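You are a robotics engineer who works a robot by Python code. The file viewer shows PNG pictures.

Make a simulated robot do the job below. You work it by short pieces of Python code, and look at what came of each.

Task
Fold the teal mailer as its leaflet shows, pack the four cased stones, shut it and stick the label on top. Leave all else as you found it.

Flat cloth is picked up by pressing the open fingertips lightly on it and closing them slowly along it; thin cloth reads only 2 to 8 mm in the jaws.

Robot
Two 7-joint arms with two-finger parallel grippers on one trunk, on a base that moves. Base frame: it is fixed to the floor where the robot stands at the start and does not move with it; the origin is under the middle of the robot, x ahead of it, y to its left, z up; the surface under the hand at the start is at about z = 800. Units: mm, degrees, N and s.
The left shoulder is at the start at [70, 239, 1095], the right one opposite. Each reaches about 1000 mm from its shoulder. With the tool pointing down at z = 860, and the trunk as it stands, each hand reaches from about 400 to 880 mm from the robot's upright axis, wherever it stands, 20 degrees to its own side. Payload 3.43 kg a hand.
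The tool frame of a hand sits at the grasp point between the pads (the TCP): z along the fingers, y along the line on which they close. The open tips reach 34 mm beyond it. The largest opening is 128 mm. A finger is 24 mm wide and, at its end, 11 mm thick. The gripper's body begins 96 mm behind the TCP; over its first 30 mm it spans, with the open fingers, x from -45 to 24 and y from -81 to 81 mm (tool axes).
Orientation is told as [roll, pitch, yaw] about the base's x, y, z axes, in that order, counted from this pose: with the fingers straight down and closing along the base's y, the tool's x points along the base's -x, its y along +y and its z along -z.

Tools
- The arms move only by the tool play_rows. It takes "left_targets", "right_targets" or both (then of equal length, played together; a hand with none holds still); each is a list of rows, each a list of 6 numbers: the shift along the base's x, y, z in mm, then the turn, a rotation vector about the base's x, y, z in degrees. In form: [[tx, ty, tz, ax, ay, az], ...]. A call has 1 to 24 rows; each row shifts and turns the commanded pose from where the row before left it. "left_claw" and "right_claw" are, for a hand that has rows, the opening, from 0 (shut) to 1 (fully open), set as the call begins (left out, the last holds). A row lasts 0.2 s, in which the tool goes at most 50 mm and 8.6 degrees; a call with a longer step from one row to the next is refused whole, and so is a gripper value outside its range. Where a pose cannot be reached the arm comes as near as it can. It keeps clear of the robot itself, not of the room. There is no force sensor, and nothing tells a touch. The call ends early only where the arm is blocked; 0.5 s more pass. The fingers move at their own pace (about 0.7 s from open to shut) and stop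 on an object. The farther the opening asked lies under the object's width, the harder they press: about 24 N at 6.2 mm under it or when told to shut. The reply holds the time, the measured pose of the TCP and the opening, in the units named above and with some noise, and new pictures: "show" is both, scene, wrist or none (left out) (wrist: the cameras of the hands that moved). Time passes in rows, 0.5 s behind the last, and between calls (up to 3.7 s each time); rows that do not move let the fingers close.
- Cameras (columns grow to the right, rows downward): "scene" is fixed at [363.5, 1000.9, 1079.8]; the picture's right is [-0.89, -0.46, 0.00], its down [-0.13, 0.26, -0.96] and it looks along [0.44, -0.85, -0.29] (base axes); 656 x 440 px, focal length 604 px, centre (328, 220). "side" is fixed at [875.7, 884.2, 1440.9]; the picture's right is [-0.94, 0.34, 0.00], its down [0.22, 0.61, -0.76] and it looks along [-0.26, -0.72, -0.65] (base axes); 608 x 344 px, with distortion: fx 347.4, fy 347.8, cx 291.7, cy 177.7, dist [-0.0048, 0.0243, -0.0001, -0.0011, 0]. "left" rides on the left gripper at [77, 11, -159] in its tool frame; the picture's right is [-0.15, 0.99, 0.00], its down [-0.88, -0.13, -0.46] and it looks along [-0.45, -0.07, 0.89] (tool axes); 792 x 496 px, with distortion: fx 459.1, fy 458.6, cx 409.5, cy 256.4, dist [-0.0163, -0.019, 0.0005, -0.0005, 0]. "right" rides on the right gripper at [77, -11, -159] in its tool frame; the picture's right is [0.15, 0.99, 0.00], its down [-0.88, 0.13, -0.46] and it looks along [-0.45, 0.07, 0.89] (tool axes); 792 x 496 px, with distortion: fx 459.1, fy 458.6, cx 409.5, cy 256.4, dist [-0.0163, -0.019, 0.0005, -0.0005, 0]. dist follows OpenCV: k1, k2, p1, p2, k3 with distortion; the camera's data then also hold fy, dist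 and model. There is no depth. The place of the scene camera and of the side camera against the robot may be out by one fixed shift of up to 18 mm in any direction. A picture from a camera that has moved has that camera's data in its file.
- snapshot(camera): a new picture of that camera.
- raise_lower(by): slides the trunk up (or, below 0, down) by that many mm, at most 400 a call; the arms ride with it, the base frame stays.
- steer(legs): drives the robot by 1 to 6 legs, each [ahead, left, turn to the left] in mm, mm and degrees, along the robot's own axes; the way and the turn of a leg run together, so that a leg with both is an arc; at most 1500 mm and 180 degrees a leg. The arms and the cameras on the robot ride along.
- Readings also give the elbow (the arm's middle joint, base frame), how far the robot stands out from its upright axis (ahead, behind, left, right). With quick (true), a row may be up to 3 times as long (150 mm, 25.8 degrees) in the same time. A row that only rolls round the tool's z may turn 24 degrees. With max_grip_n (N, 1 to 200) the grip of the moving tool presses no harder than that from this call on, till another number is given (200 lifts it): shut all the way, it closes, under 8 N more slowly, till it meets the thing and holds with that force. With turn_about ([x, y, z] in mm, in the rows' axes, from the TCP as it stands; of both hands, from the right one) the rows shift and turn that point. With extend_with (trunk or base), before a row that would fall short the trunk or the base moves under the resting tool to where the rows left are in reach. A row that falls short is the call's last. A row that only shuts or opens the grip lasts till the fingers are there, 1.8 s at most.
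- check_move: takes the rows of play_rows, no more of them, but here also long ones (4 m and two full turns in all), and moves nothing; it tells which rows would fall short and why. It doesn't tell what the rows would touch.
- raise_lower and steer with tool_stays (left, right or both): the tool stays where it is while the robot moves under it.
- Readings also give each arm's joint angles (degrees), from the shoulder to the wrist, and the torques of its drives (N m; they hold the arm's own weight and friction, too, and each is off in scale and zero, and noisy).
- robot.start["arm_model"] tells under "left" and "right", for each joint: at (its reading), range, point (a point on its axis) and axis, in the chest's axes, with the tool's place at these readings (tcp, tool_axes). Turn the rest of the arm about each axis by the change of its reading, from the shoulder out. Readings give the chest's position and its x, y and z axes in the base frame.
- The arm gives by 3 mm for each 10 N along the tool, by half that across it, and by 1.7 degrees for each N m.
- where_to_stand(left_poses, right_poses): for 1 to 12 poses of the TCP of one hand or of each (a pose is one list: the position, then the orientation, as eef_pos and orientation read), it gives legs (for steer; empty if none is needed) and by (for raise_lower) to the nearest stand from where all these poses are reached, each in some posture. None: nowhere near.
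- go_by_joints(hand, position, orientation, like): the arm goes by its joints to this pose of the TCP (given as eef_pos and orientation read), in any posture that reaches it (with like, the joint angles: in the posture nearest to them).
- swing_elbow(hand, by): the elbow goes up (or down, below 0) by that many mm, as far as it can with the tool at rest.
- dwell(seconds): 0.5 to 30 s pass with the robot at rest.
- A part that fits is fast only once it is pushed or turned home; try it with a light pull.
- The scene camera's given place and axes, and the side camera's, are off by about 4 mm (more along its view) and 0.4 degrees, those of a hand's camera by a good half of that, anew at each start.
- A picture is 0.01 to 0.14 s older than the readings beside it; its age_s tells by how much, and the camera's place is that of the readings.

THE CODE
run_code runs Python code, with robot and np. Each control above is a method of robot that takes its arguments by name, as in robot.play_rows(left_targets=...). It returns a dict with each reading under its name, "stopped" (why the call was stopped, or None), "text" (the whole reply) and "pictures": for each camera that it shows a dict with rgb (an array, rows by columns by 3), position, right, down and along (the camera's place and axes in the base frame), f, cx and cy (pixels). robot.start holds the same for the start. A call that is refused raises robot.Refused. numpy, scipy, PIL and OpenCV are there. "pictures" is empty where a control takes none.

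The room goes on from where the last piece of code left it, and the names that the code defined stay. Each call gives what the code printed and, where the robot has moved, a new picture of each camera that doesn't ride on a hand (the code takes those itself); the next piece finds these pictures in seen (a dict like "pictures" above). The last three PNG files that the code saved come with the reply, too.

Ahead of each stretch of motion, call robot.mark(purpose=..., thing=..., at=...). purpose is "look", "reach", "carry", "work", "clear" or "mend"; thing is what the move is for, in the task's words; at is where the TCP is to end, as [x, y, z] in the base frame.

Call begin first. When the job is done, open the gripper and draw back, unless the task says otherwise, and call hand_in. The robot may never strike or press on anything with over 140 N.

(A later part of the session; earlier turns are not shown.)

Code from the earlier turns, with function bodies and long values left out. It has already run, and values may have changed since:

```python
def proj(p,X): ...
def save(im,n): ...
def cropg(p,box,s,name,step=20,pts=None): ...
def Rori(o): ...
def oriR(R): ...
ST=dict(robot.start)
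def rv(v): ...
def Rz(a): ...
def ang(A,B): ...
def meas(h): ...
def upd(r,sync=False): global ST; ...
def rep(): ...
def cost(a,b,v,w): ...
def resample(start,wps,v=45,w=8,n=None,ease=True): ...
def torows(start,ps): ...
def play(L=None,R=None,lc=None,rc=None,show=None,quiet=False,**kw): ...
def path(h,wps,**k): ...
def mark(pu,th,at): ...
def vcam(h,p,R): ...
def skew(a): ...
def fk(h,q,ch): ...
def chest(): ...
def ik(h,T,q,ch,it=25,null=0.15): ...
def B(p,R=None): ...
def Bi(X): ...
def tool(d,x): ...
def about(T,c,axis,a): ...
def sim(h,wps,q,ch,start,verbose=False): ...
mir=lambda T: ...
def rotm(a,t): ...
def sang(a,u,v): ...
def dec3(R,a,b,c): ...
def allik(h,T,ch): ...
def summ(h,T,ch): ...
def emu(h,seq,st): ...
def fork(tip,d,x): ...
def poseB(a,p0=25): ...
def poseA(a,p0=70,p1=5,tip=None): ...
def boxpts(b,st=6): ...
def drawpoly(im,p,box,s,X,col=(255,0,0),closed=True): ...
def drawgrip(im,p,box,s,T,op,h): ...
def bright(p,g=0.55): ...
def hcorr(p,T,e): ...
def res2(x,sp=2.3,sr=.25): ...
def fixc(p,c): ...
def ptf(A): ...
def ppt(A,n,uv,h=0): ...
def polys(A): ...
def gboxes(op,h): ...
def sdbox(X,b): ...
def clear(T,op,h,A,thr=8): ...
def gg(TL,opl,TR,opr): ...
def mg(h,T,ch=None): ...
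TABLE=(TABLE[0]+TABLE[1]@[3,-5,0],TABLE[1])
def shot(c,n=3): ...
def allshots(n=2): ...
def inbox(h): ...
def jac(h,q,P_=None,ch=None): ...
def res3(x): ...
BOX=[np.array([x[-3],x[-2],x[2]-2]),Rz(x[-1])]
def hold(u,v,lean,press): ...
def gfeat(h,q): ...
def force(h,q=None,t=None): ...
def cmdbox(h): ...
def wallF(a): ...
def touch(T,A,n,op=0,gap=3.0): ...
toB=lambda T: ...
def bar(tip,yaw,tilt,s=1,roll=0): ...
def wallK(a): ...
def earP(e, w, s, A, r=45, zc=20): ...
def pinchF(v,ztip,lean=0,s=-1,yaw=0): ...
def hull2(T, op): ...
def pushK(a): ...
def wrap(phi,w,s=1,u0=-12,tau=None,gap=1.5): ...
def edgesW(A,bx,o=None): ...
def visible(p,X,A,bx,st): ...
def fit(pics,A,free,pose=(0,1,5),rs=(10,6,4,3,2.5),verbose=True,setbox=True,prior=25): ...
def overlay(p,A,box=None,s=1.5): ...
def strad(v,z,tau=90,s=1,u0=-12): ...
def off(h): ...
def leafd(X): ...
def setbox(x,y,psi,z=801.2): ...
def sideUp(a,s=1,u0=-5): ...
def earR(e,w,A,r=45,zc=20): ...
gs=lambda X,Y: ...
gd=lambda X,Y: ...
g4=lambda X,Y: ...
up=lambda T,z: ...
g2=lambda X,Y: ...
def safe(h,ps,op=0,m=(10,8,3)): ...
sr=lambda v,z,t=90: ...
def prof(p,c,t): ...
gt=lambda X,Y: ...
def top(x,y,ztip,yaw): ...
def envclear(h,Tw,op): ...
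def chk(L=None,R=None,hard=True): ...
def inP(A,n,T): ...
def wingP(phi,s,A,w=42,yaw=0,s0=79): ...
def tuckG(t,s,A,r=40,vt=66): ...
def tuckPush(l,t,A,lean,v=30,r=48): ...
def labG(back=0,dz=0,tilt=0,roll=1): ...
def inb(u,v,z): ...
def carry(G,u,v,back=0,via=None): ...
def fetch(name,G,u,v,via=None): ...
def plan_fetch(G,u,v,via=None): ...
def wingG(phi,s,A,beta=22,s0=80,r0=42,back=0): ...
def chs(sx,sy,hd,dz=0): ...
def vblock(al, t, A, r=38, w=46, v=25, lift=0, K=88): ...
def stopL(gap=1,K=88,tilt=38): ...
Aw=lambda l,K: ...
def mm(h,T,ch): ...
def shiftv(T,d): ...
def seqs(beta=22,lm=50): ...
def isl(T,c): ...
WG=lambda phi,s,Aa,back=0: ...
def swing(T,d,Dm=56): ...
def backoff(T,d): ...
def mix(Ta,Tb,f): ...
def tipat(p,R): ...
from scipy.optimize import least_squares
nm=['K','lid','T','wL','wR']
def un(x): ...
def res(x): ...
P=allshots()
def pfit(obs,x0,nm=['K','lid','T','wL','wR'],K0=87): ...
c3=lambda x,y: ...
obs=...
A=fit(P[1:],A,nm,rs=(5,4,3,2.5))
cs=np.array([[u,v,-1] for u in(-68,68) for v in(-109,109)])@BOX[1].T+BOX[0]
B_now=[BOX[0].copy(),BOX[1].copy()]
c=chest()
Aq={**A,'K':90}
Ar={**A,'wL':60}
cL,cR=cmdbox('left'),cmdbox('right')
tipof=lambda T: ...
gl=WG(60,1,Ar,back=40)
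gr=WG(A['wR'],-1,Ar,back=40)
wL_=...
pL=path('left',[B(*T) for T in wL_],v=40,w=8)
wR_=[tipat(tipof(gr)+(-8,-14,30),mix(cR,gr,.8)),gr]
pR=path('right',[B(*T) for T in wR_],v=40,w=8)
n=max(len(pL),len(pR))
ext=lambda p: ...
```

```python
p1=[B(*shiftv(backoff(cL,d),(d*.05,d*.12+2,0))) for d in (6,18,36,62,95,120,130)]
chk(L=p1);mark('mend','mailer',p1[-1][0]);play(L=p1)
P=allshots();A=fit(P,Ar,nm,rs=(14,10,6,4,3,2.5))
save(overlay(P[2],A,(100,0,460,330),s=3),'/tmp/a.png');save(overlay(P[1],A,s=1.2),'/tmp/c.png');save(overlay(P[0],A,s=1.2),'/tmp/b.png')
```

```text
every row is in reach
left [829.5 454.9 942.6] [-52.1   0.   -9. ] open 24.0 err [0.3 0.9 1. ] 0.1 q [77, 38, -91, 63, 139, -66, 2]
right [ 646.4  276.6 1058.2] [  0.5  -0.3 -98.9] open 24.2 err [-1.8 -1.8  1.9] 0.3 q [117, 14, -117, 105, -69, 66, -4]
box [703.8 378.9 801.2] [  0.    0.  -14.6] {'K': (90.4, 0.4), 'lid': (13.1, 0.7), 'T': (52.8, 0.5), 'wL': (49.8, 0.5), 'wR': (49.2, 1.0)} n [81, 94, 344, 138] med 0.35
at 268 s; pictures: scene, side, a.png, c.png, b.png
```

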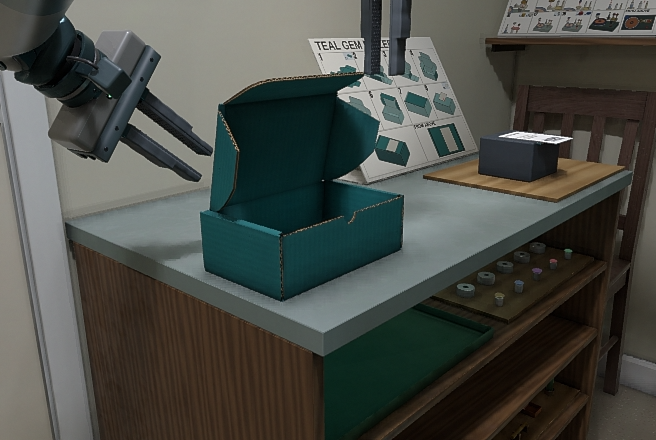

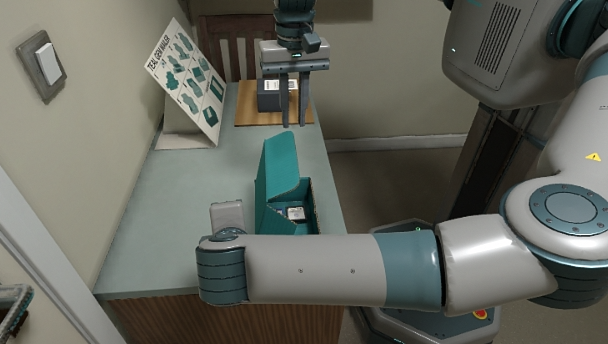

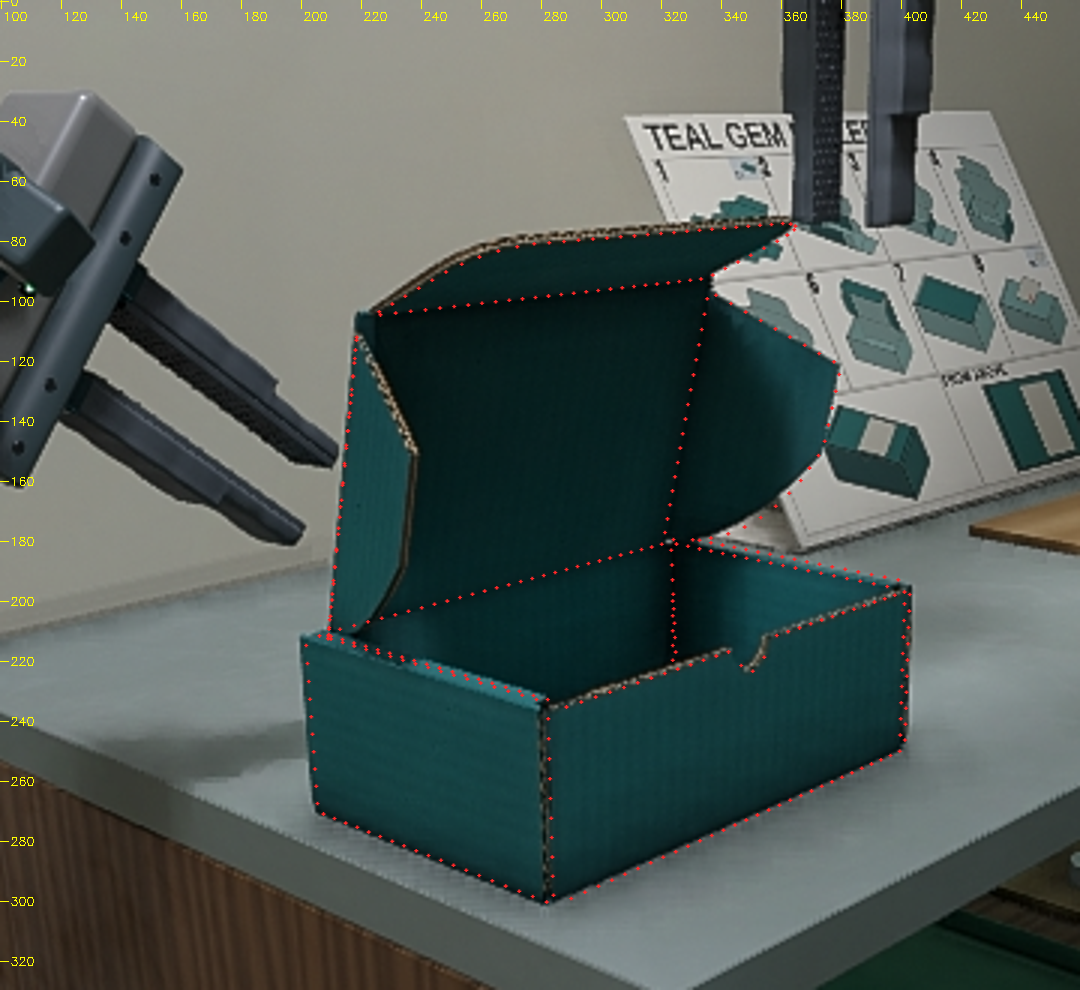

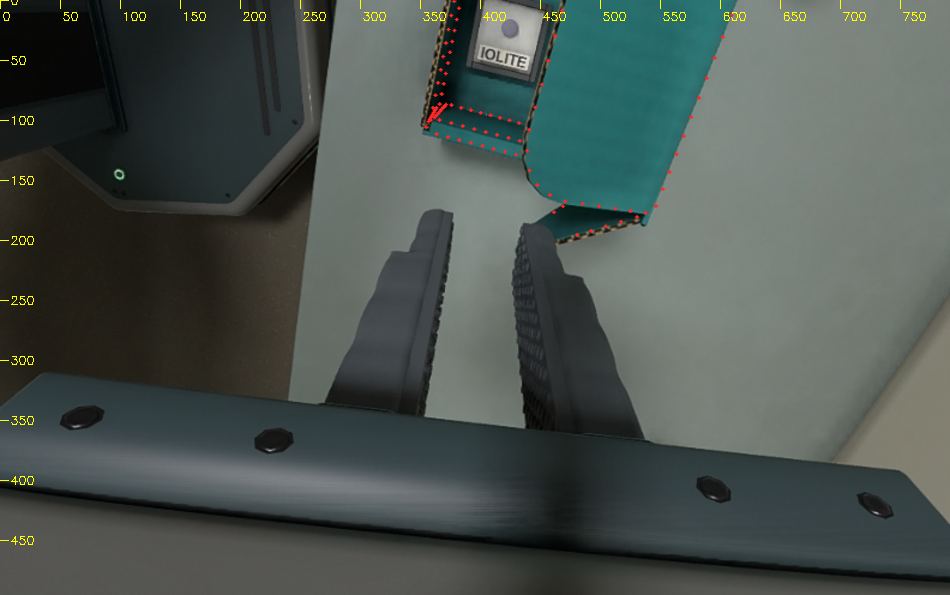

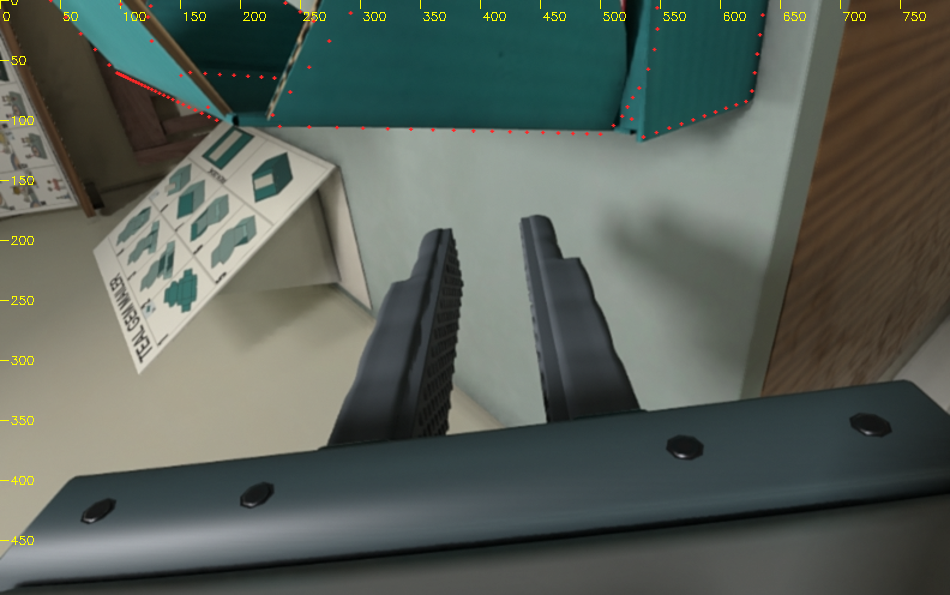

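```python
cL,cR=cmdbox('left'),cmdbox('right')
gl=WG(A['wL'],1,A,back=40);gr=WG(A['wR'],-1,A,back=40);print(tipof(cL),tipof(gl))
wL_=[tipat((88,160,200),mix(cL,gl,.45)),tipat(tipof(gl)+(22,24,40),mix(cL,gl,.9)),shiftv(backoff(gl,22),(0,8,0)),gl]
pL=path('left',[B(*T) for T in wL_],v=40,w=8)
wR_=[tipat(tipof(gr)+(-10,-14,30),mix(cR,gr,.8)),gr]
pR=path('right',[B(*T) for T in wR_],v=40,w=8);print(len(pL),len(pR))
bl=[(i,k) for i,k in enumerate(clear(toB(T),28,'left',A,7) for T in pL) if k];br=[(i,k) for i,k in enumerate(clear(toB(T),26,'right',A,5) for T in pR) if k];print(bl,br)
n=max(len(pL),len(pR));g=min(gg(a,28,b,28) for a,b in zip(ext(pL),ext(pR)));print(g);assert not bl and not br and g>20
safe('right',pR,28);chk(L=pL,R=pR)
mark('mend',"mailer's lid wings",B(*WG(A['wR'],-1,A))[0]);play(L=pL,R=pR,lc=28)
P=allshots();A=fit(P,A,nm)
save(overlay(P[2],A,(100,0,460,330),s=3),'/tmp/a.png');save(overlay(P[1],A,s=1.2),'/tmp/c.png');save(overlay(P[0],A,s=1.2),'/tmp/b.png')
```

```text
[105.   77.6 119.4] [ -7.4 137.  179.1]
11 9
[] []
168
env right [313 370 171]
every row is in reach
left [ 719.8  521.1 1011.6] [  9.5 -26.3 -58.5] open 28.1 err [ 1.2 -1.8  1.2] 0.4 q [97, 57, -105, 121, 72, -57, 17]
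right [ 646.1  241.7 1013.1] [   9.7   25.9 -150.2] open 24.2 err [-0.7 -3.5  2.6] 0.2 q [116, 17, -126, 128, -119, 58, 89]
box [704.  380.6 801.2] [  0.    0.  -15.4] {'K': (88.8, 0.4), 'lid': (15.3, 0.6), 'T': (52.2, 0.5), 'wL': (49.9, 0.4), 'wR': (49.9, 0.5)} n [244, 137, 333, 203] med 0.33
at 272 s; pictures: scene, side, a.png, c.png, b.png
```

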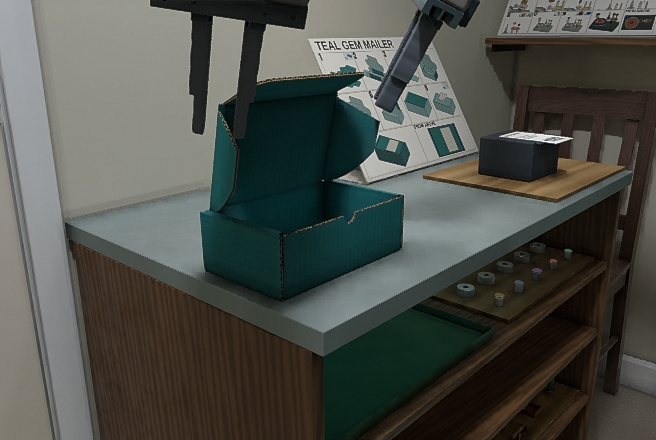

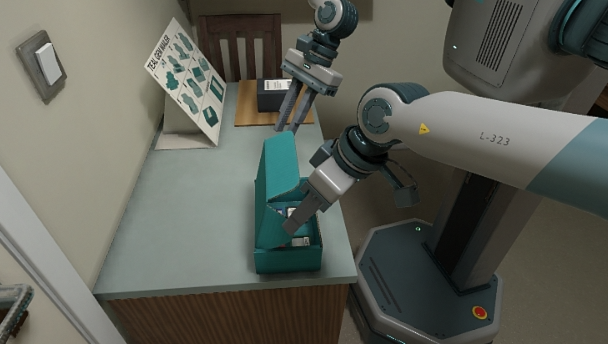

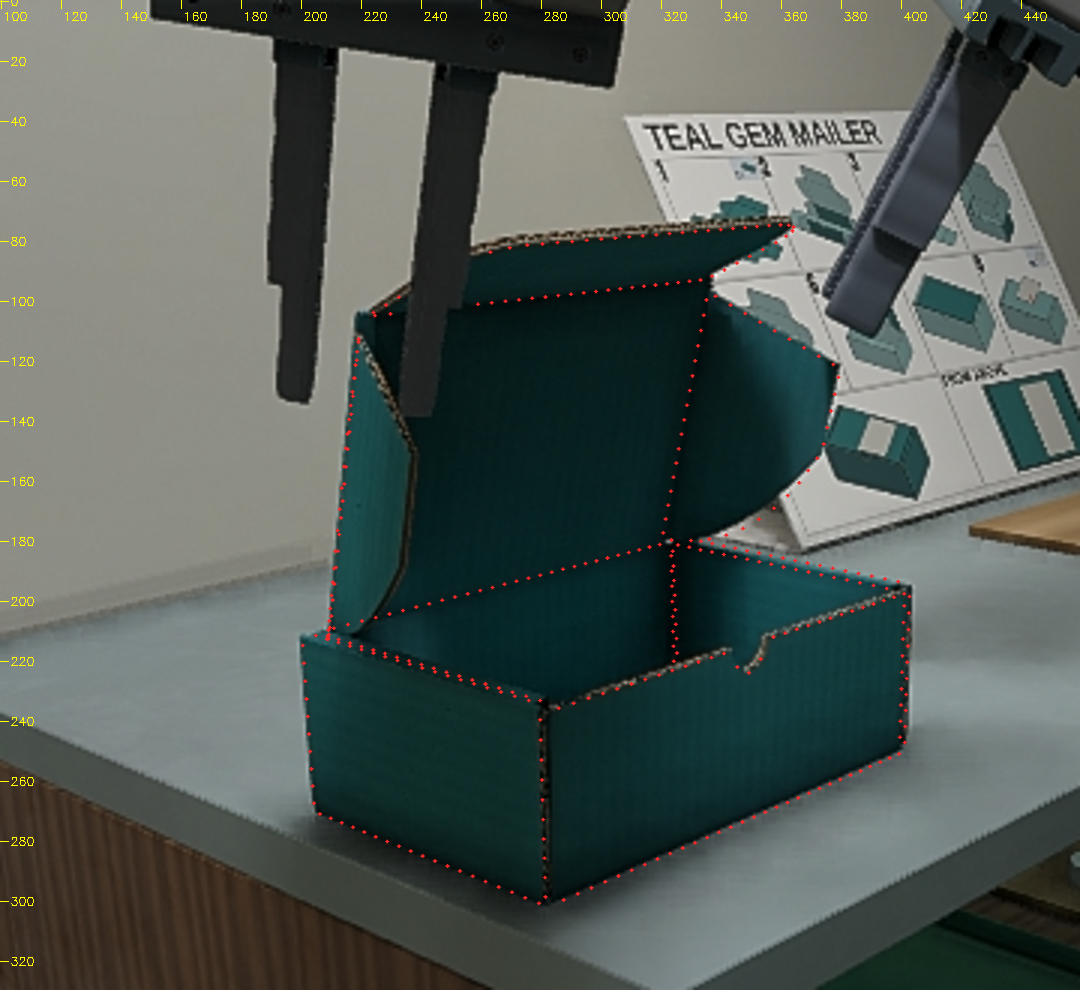

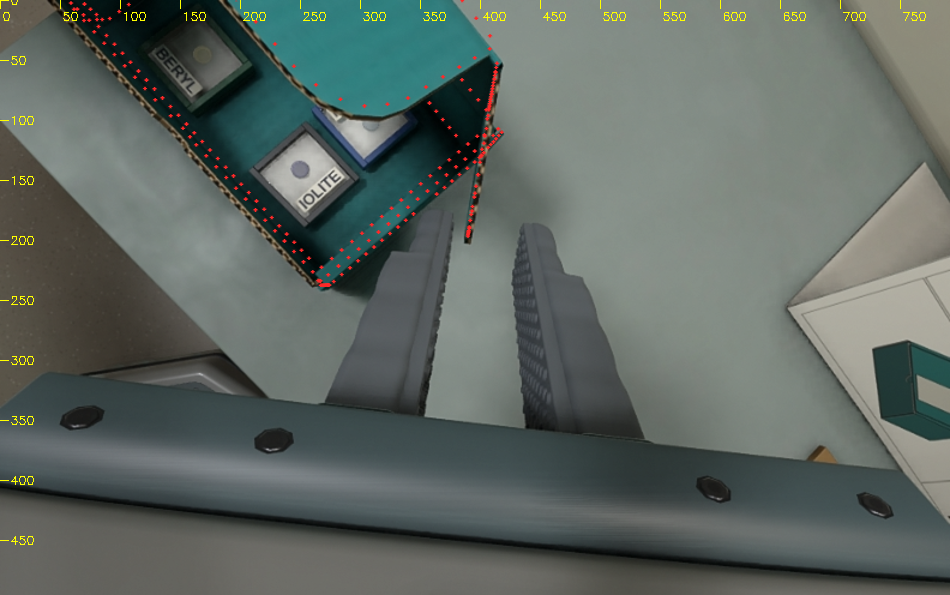

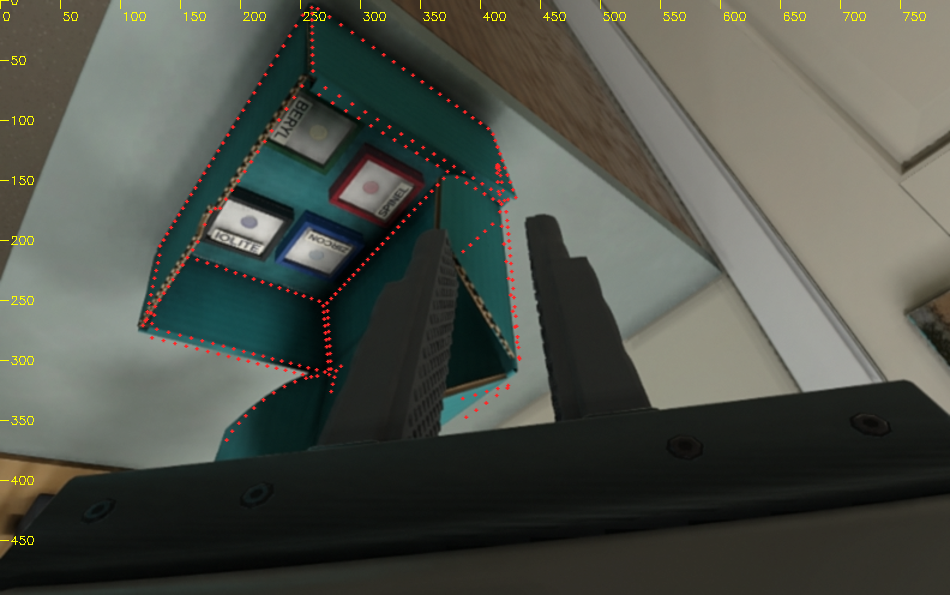

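```python
for w in (40,50,60,70,80,88):
    X=np.array([BOX[0]+BOX[1]@ppt({**A,'wL':w},'wL',uv) for uv in ((240,161.5),(200,161.5),(263,97))])
    print(w,proj(P[2],X).round(1).tolist(),proj(P[0],X).round(1).tolist())
save(cropg(P[0],(240,80,440,360),4,None),'/tmp/b.png');save(cropg(P[2],(180,60,300,240),6,None),'/tmp/a.png');save(cropg(P[3],(230,120,350,290),6,None),'/tmp/c.png')
```

```text
40 [[202.0, 149.3], [198.8, 184.9], [217.9, 110.1]] [[436.3, 179.3], [431.0, 139.0], [429.9, 303.3]]
50 [[213.1, 151.0], [209.6, 186.5], [217.9, 110.1]] [[413.2, 180.5], [410.6, 140.2], [429.9, 303.3]]
60 [[224.2, 152.0], [220.4, 187.3], [217.9, 110.1]] [[390.7, 185.2], [390.8, 144.5], [429.9, 303.3]]
70 [[234.9, 152.3], [230.8, 187.3], [217.9, 110.1]] [[370.0, 192.9], [372.4, 151.7], [429.9, 303.3]]
80 [[244.8, 151.8], [240.5, 186.5], [217.9, 110.1]] [[351.8, 203.2], [356.3, 161.4], [429.9, 303.3]]
88 [[251.9, 150.9], [247.5, 185.3], [217.9, 110.1]] [[339.7, 212.9], [345.4, 170.7], [429.9, 303.3]]
at 272 s; pictures: b.png, a.png, c.png
```

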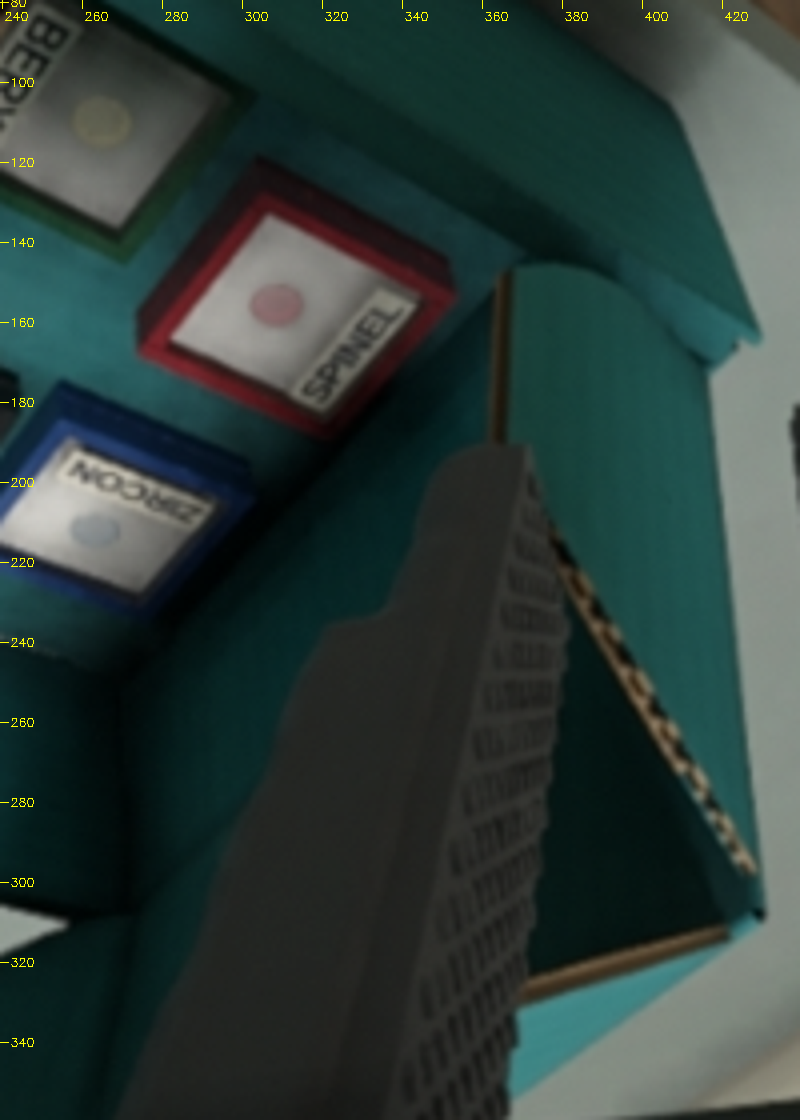

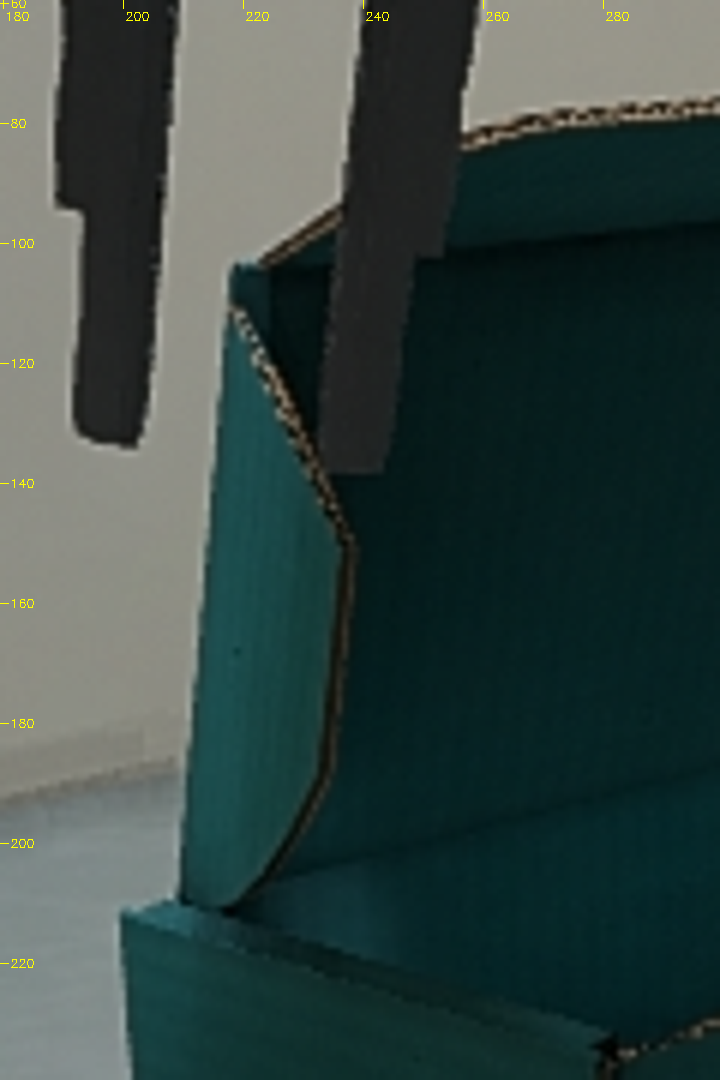

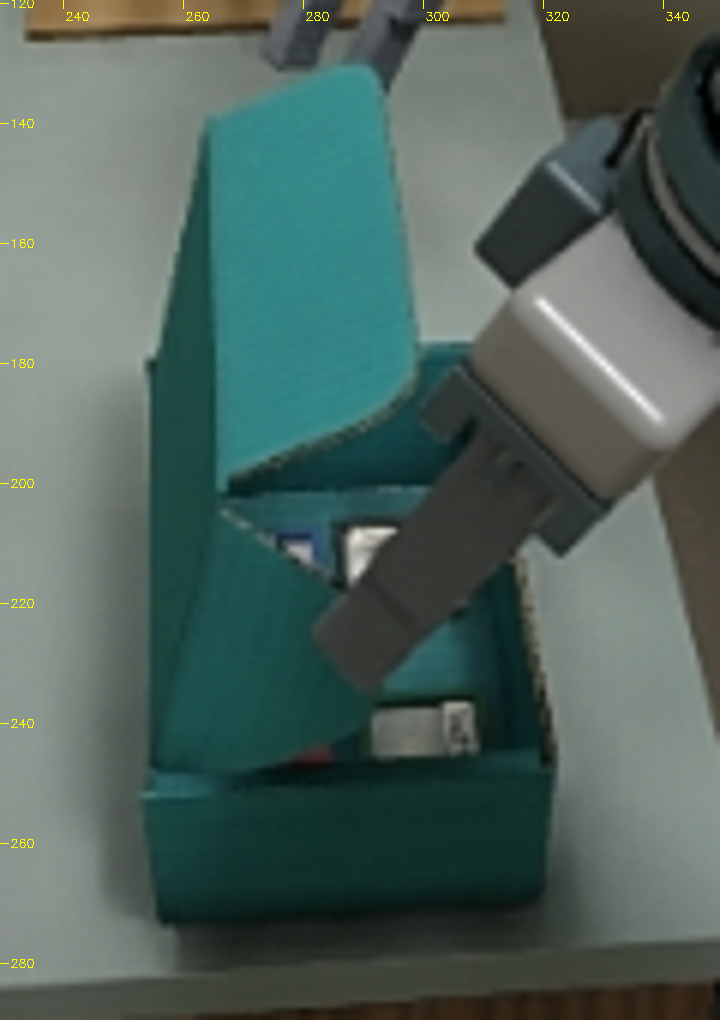

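```python
A=fit(P,{**A,'wL':73},nm,rs=(5,4,3,2.5))
save(overlay(P[0],A,s=1.2),'/tmp/b.png')
wl,wr=A['wL'],A['wR']
pL=path('left',[B(*WG(wl,1,A,back=38))],v=30,w=7.5);pL+=resample(pL[-1],[B(*WG(wl,1,A))],n=3)
pR=path('right',[B(*WG(wr,-1,A,back=38))],n=len(pL)-3);pR+=resample(pR[-1],[B(*WG(wr,-1,A))],n=3)
print(len(pL),[(i,k) for i,k in enumerate(clear(toB(T),28,'left',A,9) for T in pL) if k],[(i,k) for i,k in enumerate(clear(toB(T),24,'right',A,9) for T in pR) if k])
def Bx(bx,T): Q=Rz(bx[2]);return (np.array([bx[0],bx[1],801.2])+Q@T[0],Q@T[1])
b0=np.array([*BOX[0][:2],np.degrees(np.arctan2(BOX[1][1,0],BOX[1][0,0]))]);b1=np.array([735,330,-13.])
fs=np.array([.06,.18,.32,.46,.6,.74,.88,.97,1])
fL=[];fR=[]
for f in fs:
    Aa={**A,'lid':A['lid']+(6-A['lid'])*min(1,f*3)};bx=b0+(b1-b0)*f
    fL.append(Bx(bx,WG(wl+(94-wl)*f,1,Aa)));fR.append(Bx(bx,WG(wr+(94-wr)*f,-1,Aa)))
ls=[9,15,21,27,33,39,43.5]
sL=[Bx(b1,WG(94,1,{**A,'lid':l,'K':np.interp(l,[6,43.5],[A['K'],90])})) for l in ls];sR=[Bx(b1,WG(94,-1,{**A,'lid':l,'K':np.interp(l,[6,43.5],[A['K'],90])})) for l in ls]
print(min(gg(a,3,b,3) for a,b in zip(fL+sL,fR+sR)));chk(L=pL+fL+sL,R=pR+fR+sR,hard=False)
```

```text
box [704.  380.2 801.2] [  0.    0.  -15.4] {'K': (89.6, 0.4), 'lid': (14.3, 0.7), 'T': (52.5, 0.5), 'wL': (72.1, 0.5), 'wR': (49.9, 0.5)} n [257, 140, 336, 213] med 0.36
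7 [] []
16
every row is in reach
at 272 s; pictures: scene, side, b.png
```

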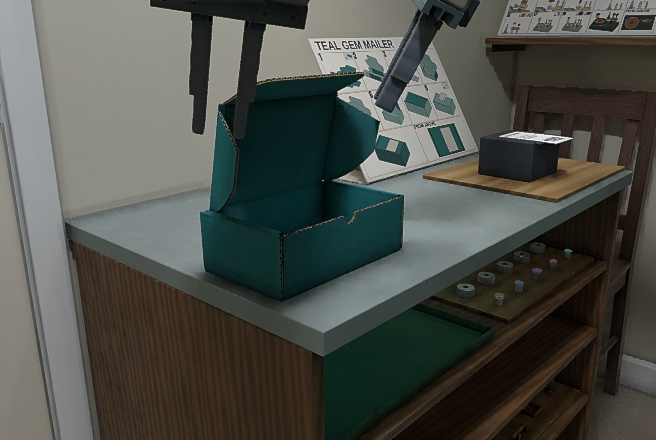

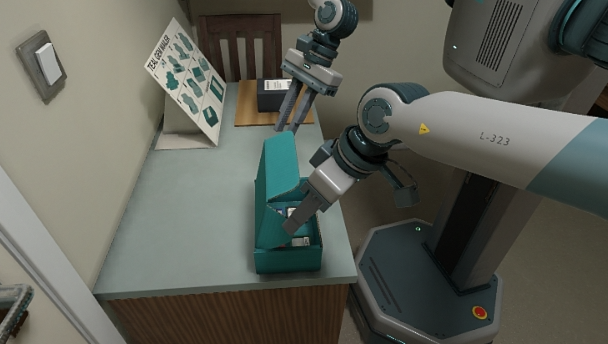

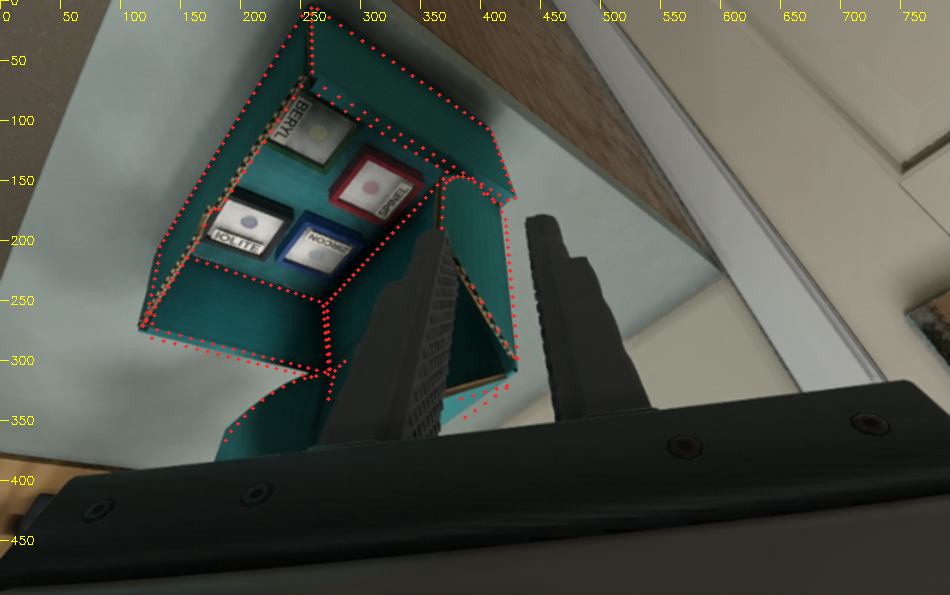

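```python
mark('mend',"mailer's lid wings",pR[-1][0]);play(L=pL,R=pR,quiet=True)
play(L=[pL[-1]],R=[pR[-1]],lc=0,rc=0);assert 1<ST['left_opening']<4 and 1<ST['right_opening']<4
mark('mend',"mailer's lid wings",fR[-1][0]);play(L=fL,R=fR)
BOX[0],BOX[1]=np.array([735,330,801.2]),Rz(-13)
print(off('left'),off('right'),force('left')[0],force('right')[0])
P=allshots();A1=fit(P,{**A,'lid':6,'wL':94,'wR':94},nm,pose=(0,1,2,3,4,5))
save(overlay(P[2],A1,(140,0,460,300),s=3),'/tmp/a.png');save(overlay(P[1],A1,s=1.2),'/tmp/c.png');save(overlay(P[0],A1,s=1.2),'/tmp/b.png')
```

```text
left [719.9 494.9 973.2] [  4.8 -29.2 -35.3] open 1.9 err [ 0.  -0.8  1.4] 0.2 q [90, 52, -104, 123, 57, -61, 51]
right [663.3 246.9 975.4] [   9.8   26.2 -151.5] open 1.7 err [-0.5 -3.4  0.9] 0.3 q [111, 16, -128, 124, -123, 58, 91]
left [753. 421. 984.] [ -0.1 -21.7  -9.2] open 1.9 err [ 0.5 -0.2  1.5] 0.4 q [92, 36, -101, 112, 67, -74, 75]
right [709.6 239.1 983.6] [ -0.4  21.3 163. ] open 1.7 err [-1.2 -1.3  1.1] 0.3 q [110, 14, -123, 110, -103, 63, 113]
[ 0.5 -0.1  1.5] [-0.9 -1.5  1.1] [ 1.7  1.7 -1. ] [ 0.5 -1.9 -1.5]
box [732.  330.2 805.2] [  0.4   2.4 -13.3] {'K': (90.3, 0.6), 'lid': (7.5, 0.9), 'T': (54.0, 0.7), 'wL': (96.9, 0.7), 'wR': (94.2, 1.0)} n [175, 49, 307, 219] med 0.34
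at 276 s; pictures: scene, side, a.png, c.png, b.png
```

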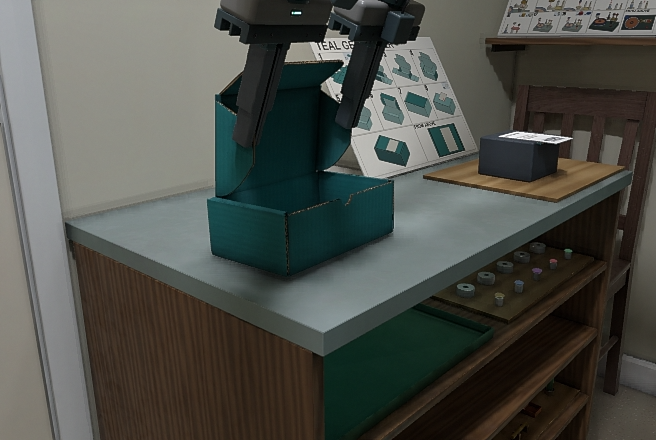

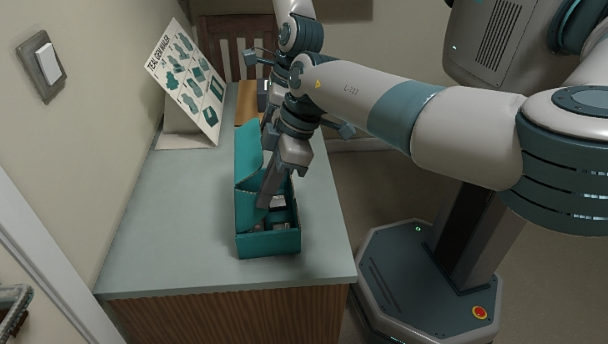

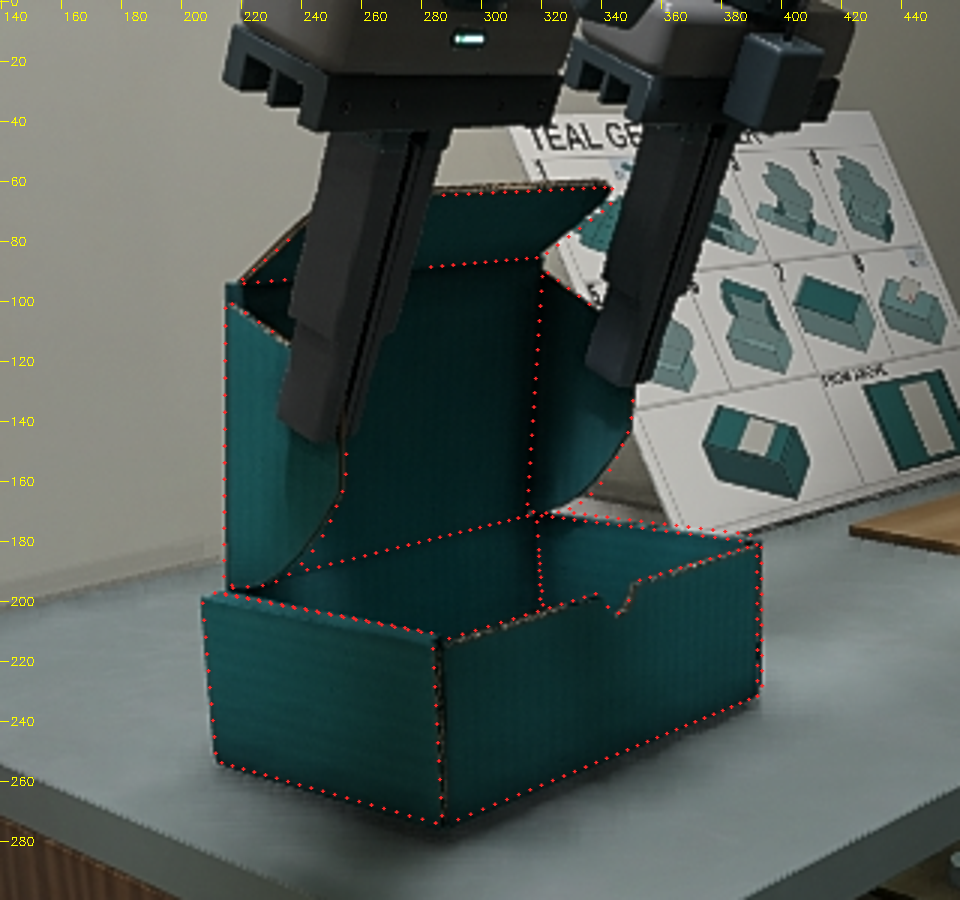

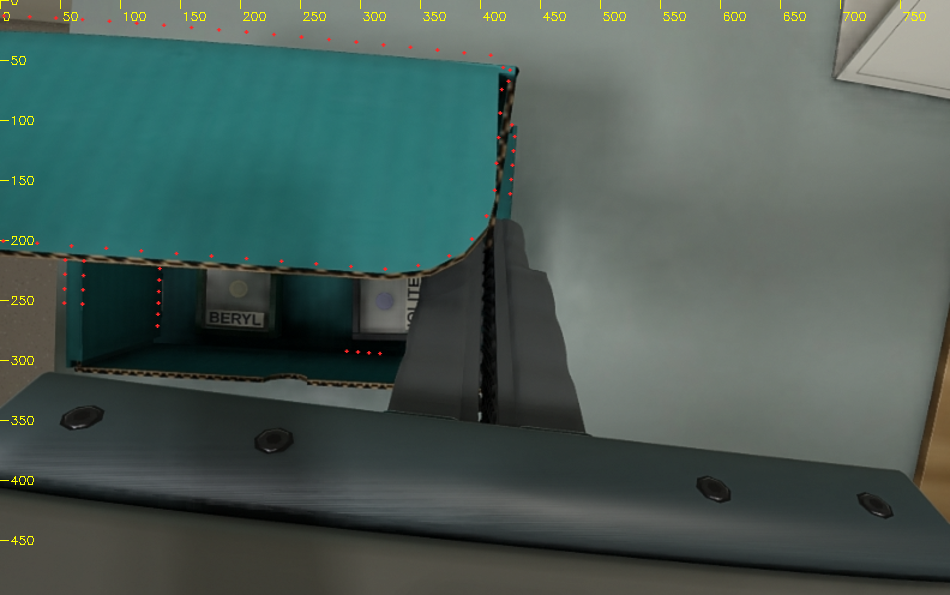

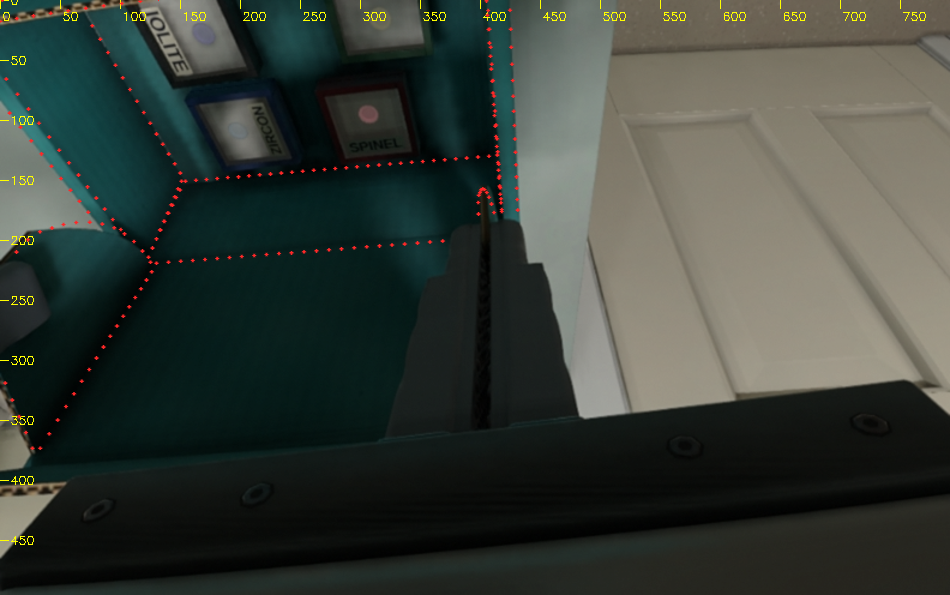

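```python
sL=[(T[0]-[0,0,1],T[1]) for T in sL];sR=[(T[0]-[0,0,1],T[1]) for T in sR]
chk(L=sL,R=sR);mark('work',"mailer's lid",sR[-1][0]);play(L=sL,R=sR)
print(off('left'),off('right'),force('left')[0],force('right')[0])
BOX[0],BOX[1]=np.array([735,330,801.2]),Rz(-13.3)
P=allshots();A=fit(P,{**A,'lid':43.5,'K':90,'wL':95,'wR':94},nm)
save(overlay(P[2],A,(140,0,460,300),s=3),'/tmp/a.png');save(overlay(P[1],A,s=1.2),'/tmp/c.png');save(overlay(P[0],A,s=1.2),'/tmp/b.png')
```

```text
every row is in reach
left [703.1 431.7 916.5] [ -4.9 -59.7  -5.8] open 1.9 err [ 0.1 -0.9  1. ] 0.5 q [71, 41, -110, 130, -4, -81, 104]
right [659.1 250.9 915.3] [ -4.9  59.3 160.1] open 1.7 err [-2.2 -0.9 -0.2] 0.3 q [93, 0, -134, 123, -149, 103, 152]
[ 0.3 -0.9  1. ] [-1.9 -1.4 -0.3] [-2.6  2.7 -0.4] [ 1.5 -1.9 -2.6]
box [737.2 327.7 801.2] [  0.    0.  -13.6] {'K': (91.1, 0.3), 'lid': (43.4, 0.5), 'T': (52.5, 0.9), 'wL': (96.1, 0.7), 'wR': (94.4, 1.3)} n [125, 62, 211, 223] med 0.32
at 278 s; pictures: scene, side, a.png, c.png, b.png
```

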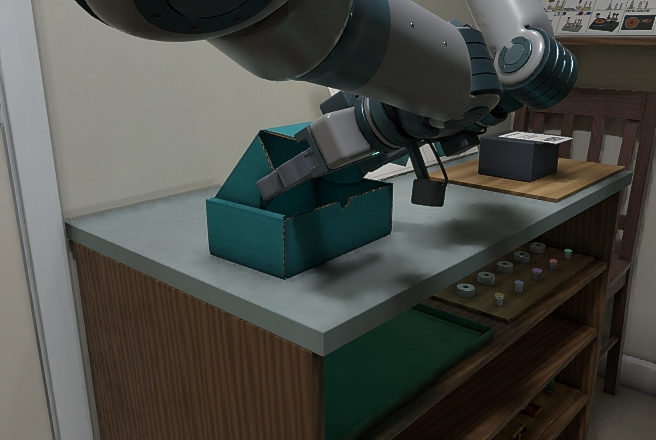

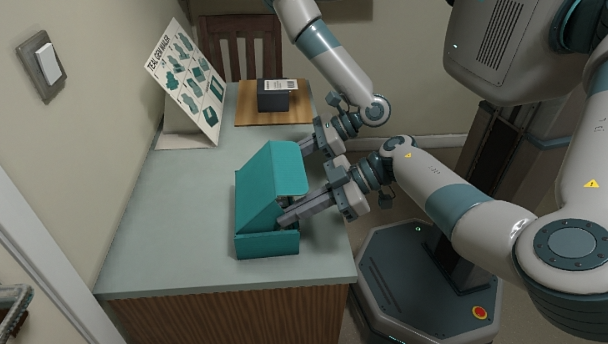

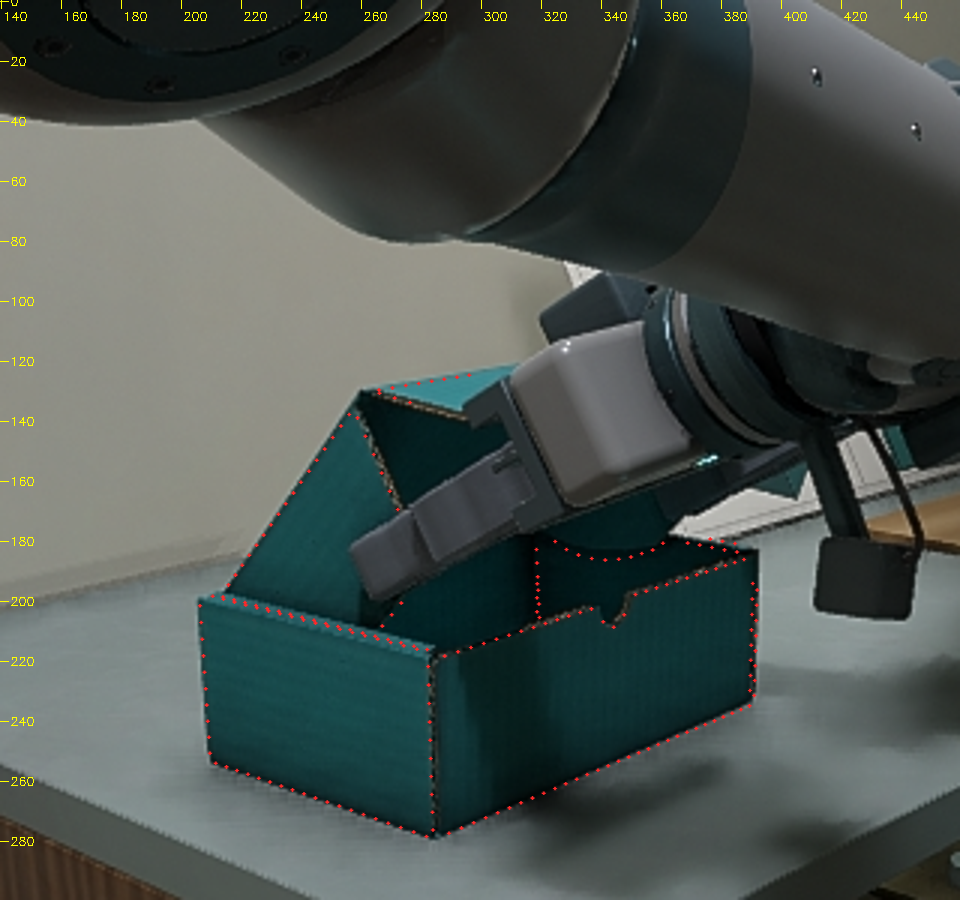

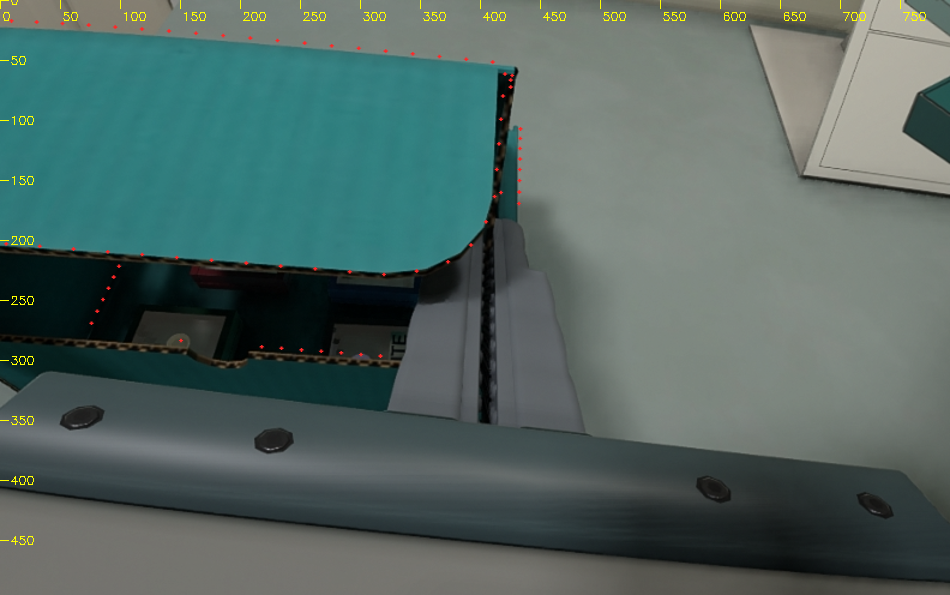

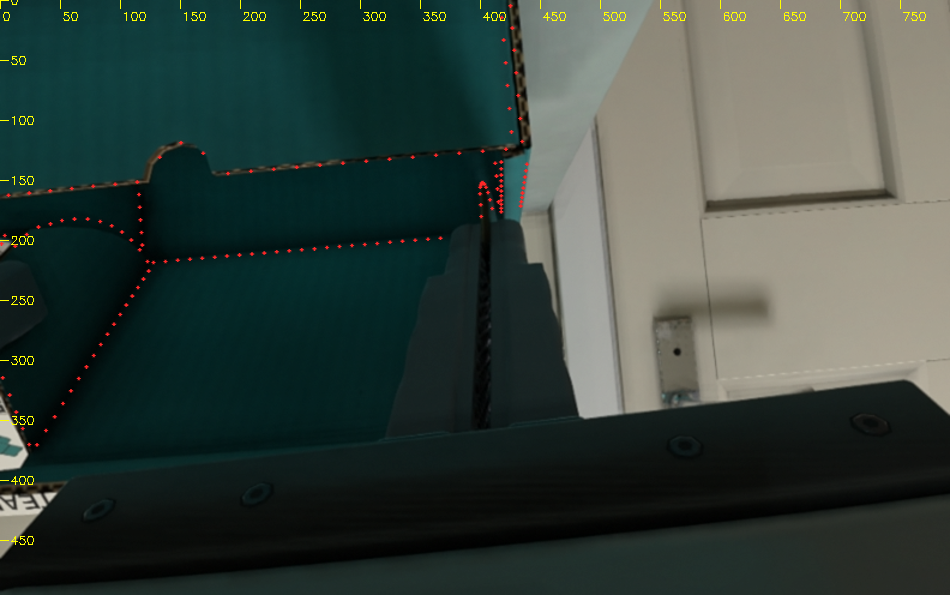

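```python
def wrot(T,s,d):
    t,R=ptf(A)['lid'];p=t+R@np.array([200,s*97,1.]);Q=rv(R[:,0]*s*d);return (p+Q@(T[0]-p),Q@T[1])
cL=wrot(cmdbox('left'),1,-7);cR=wrot(cmdbox('right'),-1,-5.5)
print(cmdbox('left')[0],cL[0],cmdbox('right')[0],cR[0])
A['wL']=89;A['wR']=88.5
v0,_=vblock(45.5,53,A,lift=3,v=20,K=91)
b30=backoff(cR,30);tp=tipof(b30)
hR=[B(*shiftv(backoff(cR,d),(0,-o,0))) for d,o in ((0,0),(0,0),(15,0),(30,1))]
wR_=[tipat(tp+(0,-48,0),mix(cR,v0,.06)),tipat((-20,-152,130),mix(cR,v0,.45)),tipat((-25,-145,200),mix(cR,v0,.8))]
pR=hR+resample(hR[-1],[B(*T) for T in wR_],v=45,w=8.3)
br=[(i,k) for i,k in enumerate(clear(toB(T),26,'right',A) for T in pR) if k];print(len(pR),br,min(gg(B(*cL),3,T,24) for T in pR))
chk(L=[B(*cL)],R=[B(*cR)]+pR)
mark('work',"mailer's lid wings",B(*cR)[0]);play(L=[B(*cL)],R=[B(*cR)],quiet=True)
mark('reach',"mailer's lid",B(*v0)[0]);play(R=pR,rc=22)
print(off('left'),force('left')[0])
P=allshots();A1=fit(P,A,nm,pose=(0,1,2,3,4,5))
save(overlay(P[2],A1,(140,0,460,300),s=3),'/tmp/a.png');save(overlay(P[1],A1,s=1.2),'/tmp/c.png');save(overlay(P[0],A1,s=1.2),'/tmp/b.png')
```

```text
[-58.   93.9 114.3] [-57.9 101.3 114.3] [-56.  -91.6 114.3] [-56.1 -97.3 114.1]
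16 [(4, {'f:wR': 7.3})] 37
every row is in reach
left [705.  438.2 915.9] [  3.5 -60.  -17.7] open 1.9 err [ 0.2 -1.6  0.4] 0.8 q [72, 43, -112, 130, -5, -77, 99]
right [ 669.7  185.7 1034.5] [   9.4   10.7 -118.5] open 22.1 err [-1.2 -4.3  0.3] 0.4 q [118, 27, -125, 118, -91, 53, 24]
[ 0.6 -1.5  0.4] [-1.4  0.1 -2.1]
box [737.  328.9 801. ] [  0.2  -0.1 -13.9] {'K': (91.6, 0.4), 'lid': (42.0, 0.5), 'T': (53.6, 0.9), 'wL': (90.1, 0.7), 'wR': (88.0, 0.6)} n [160, 91, 183, 225] med 0.28
at 283 s; pictures: scene, side, a.png, c.png, b.png
```

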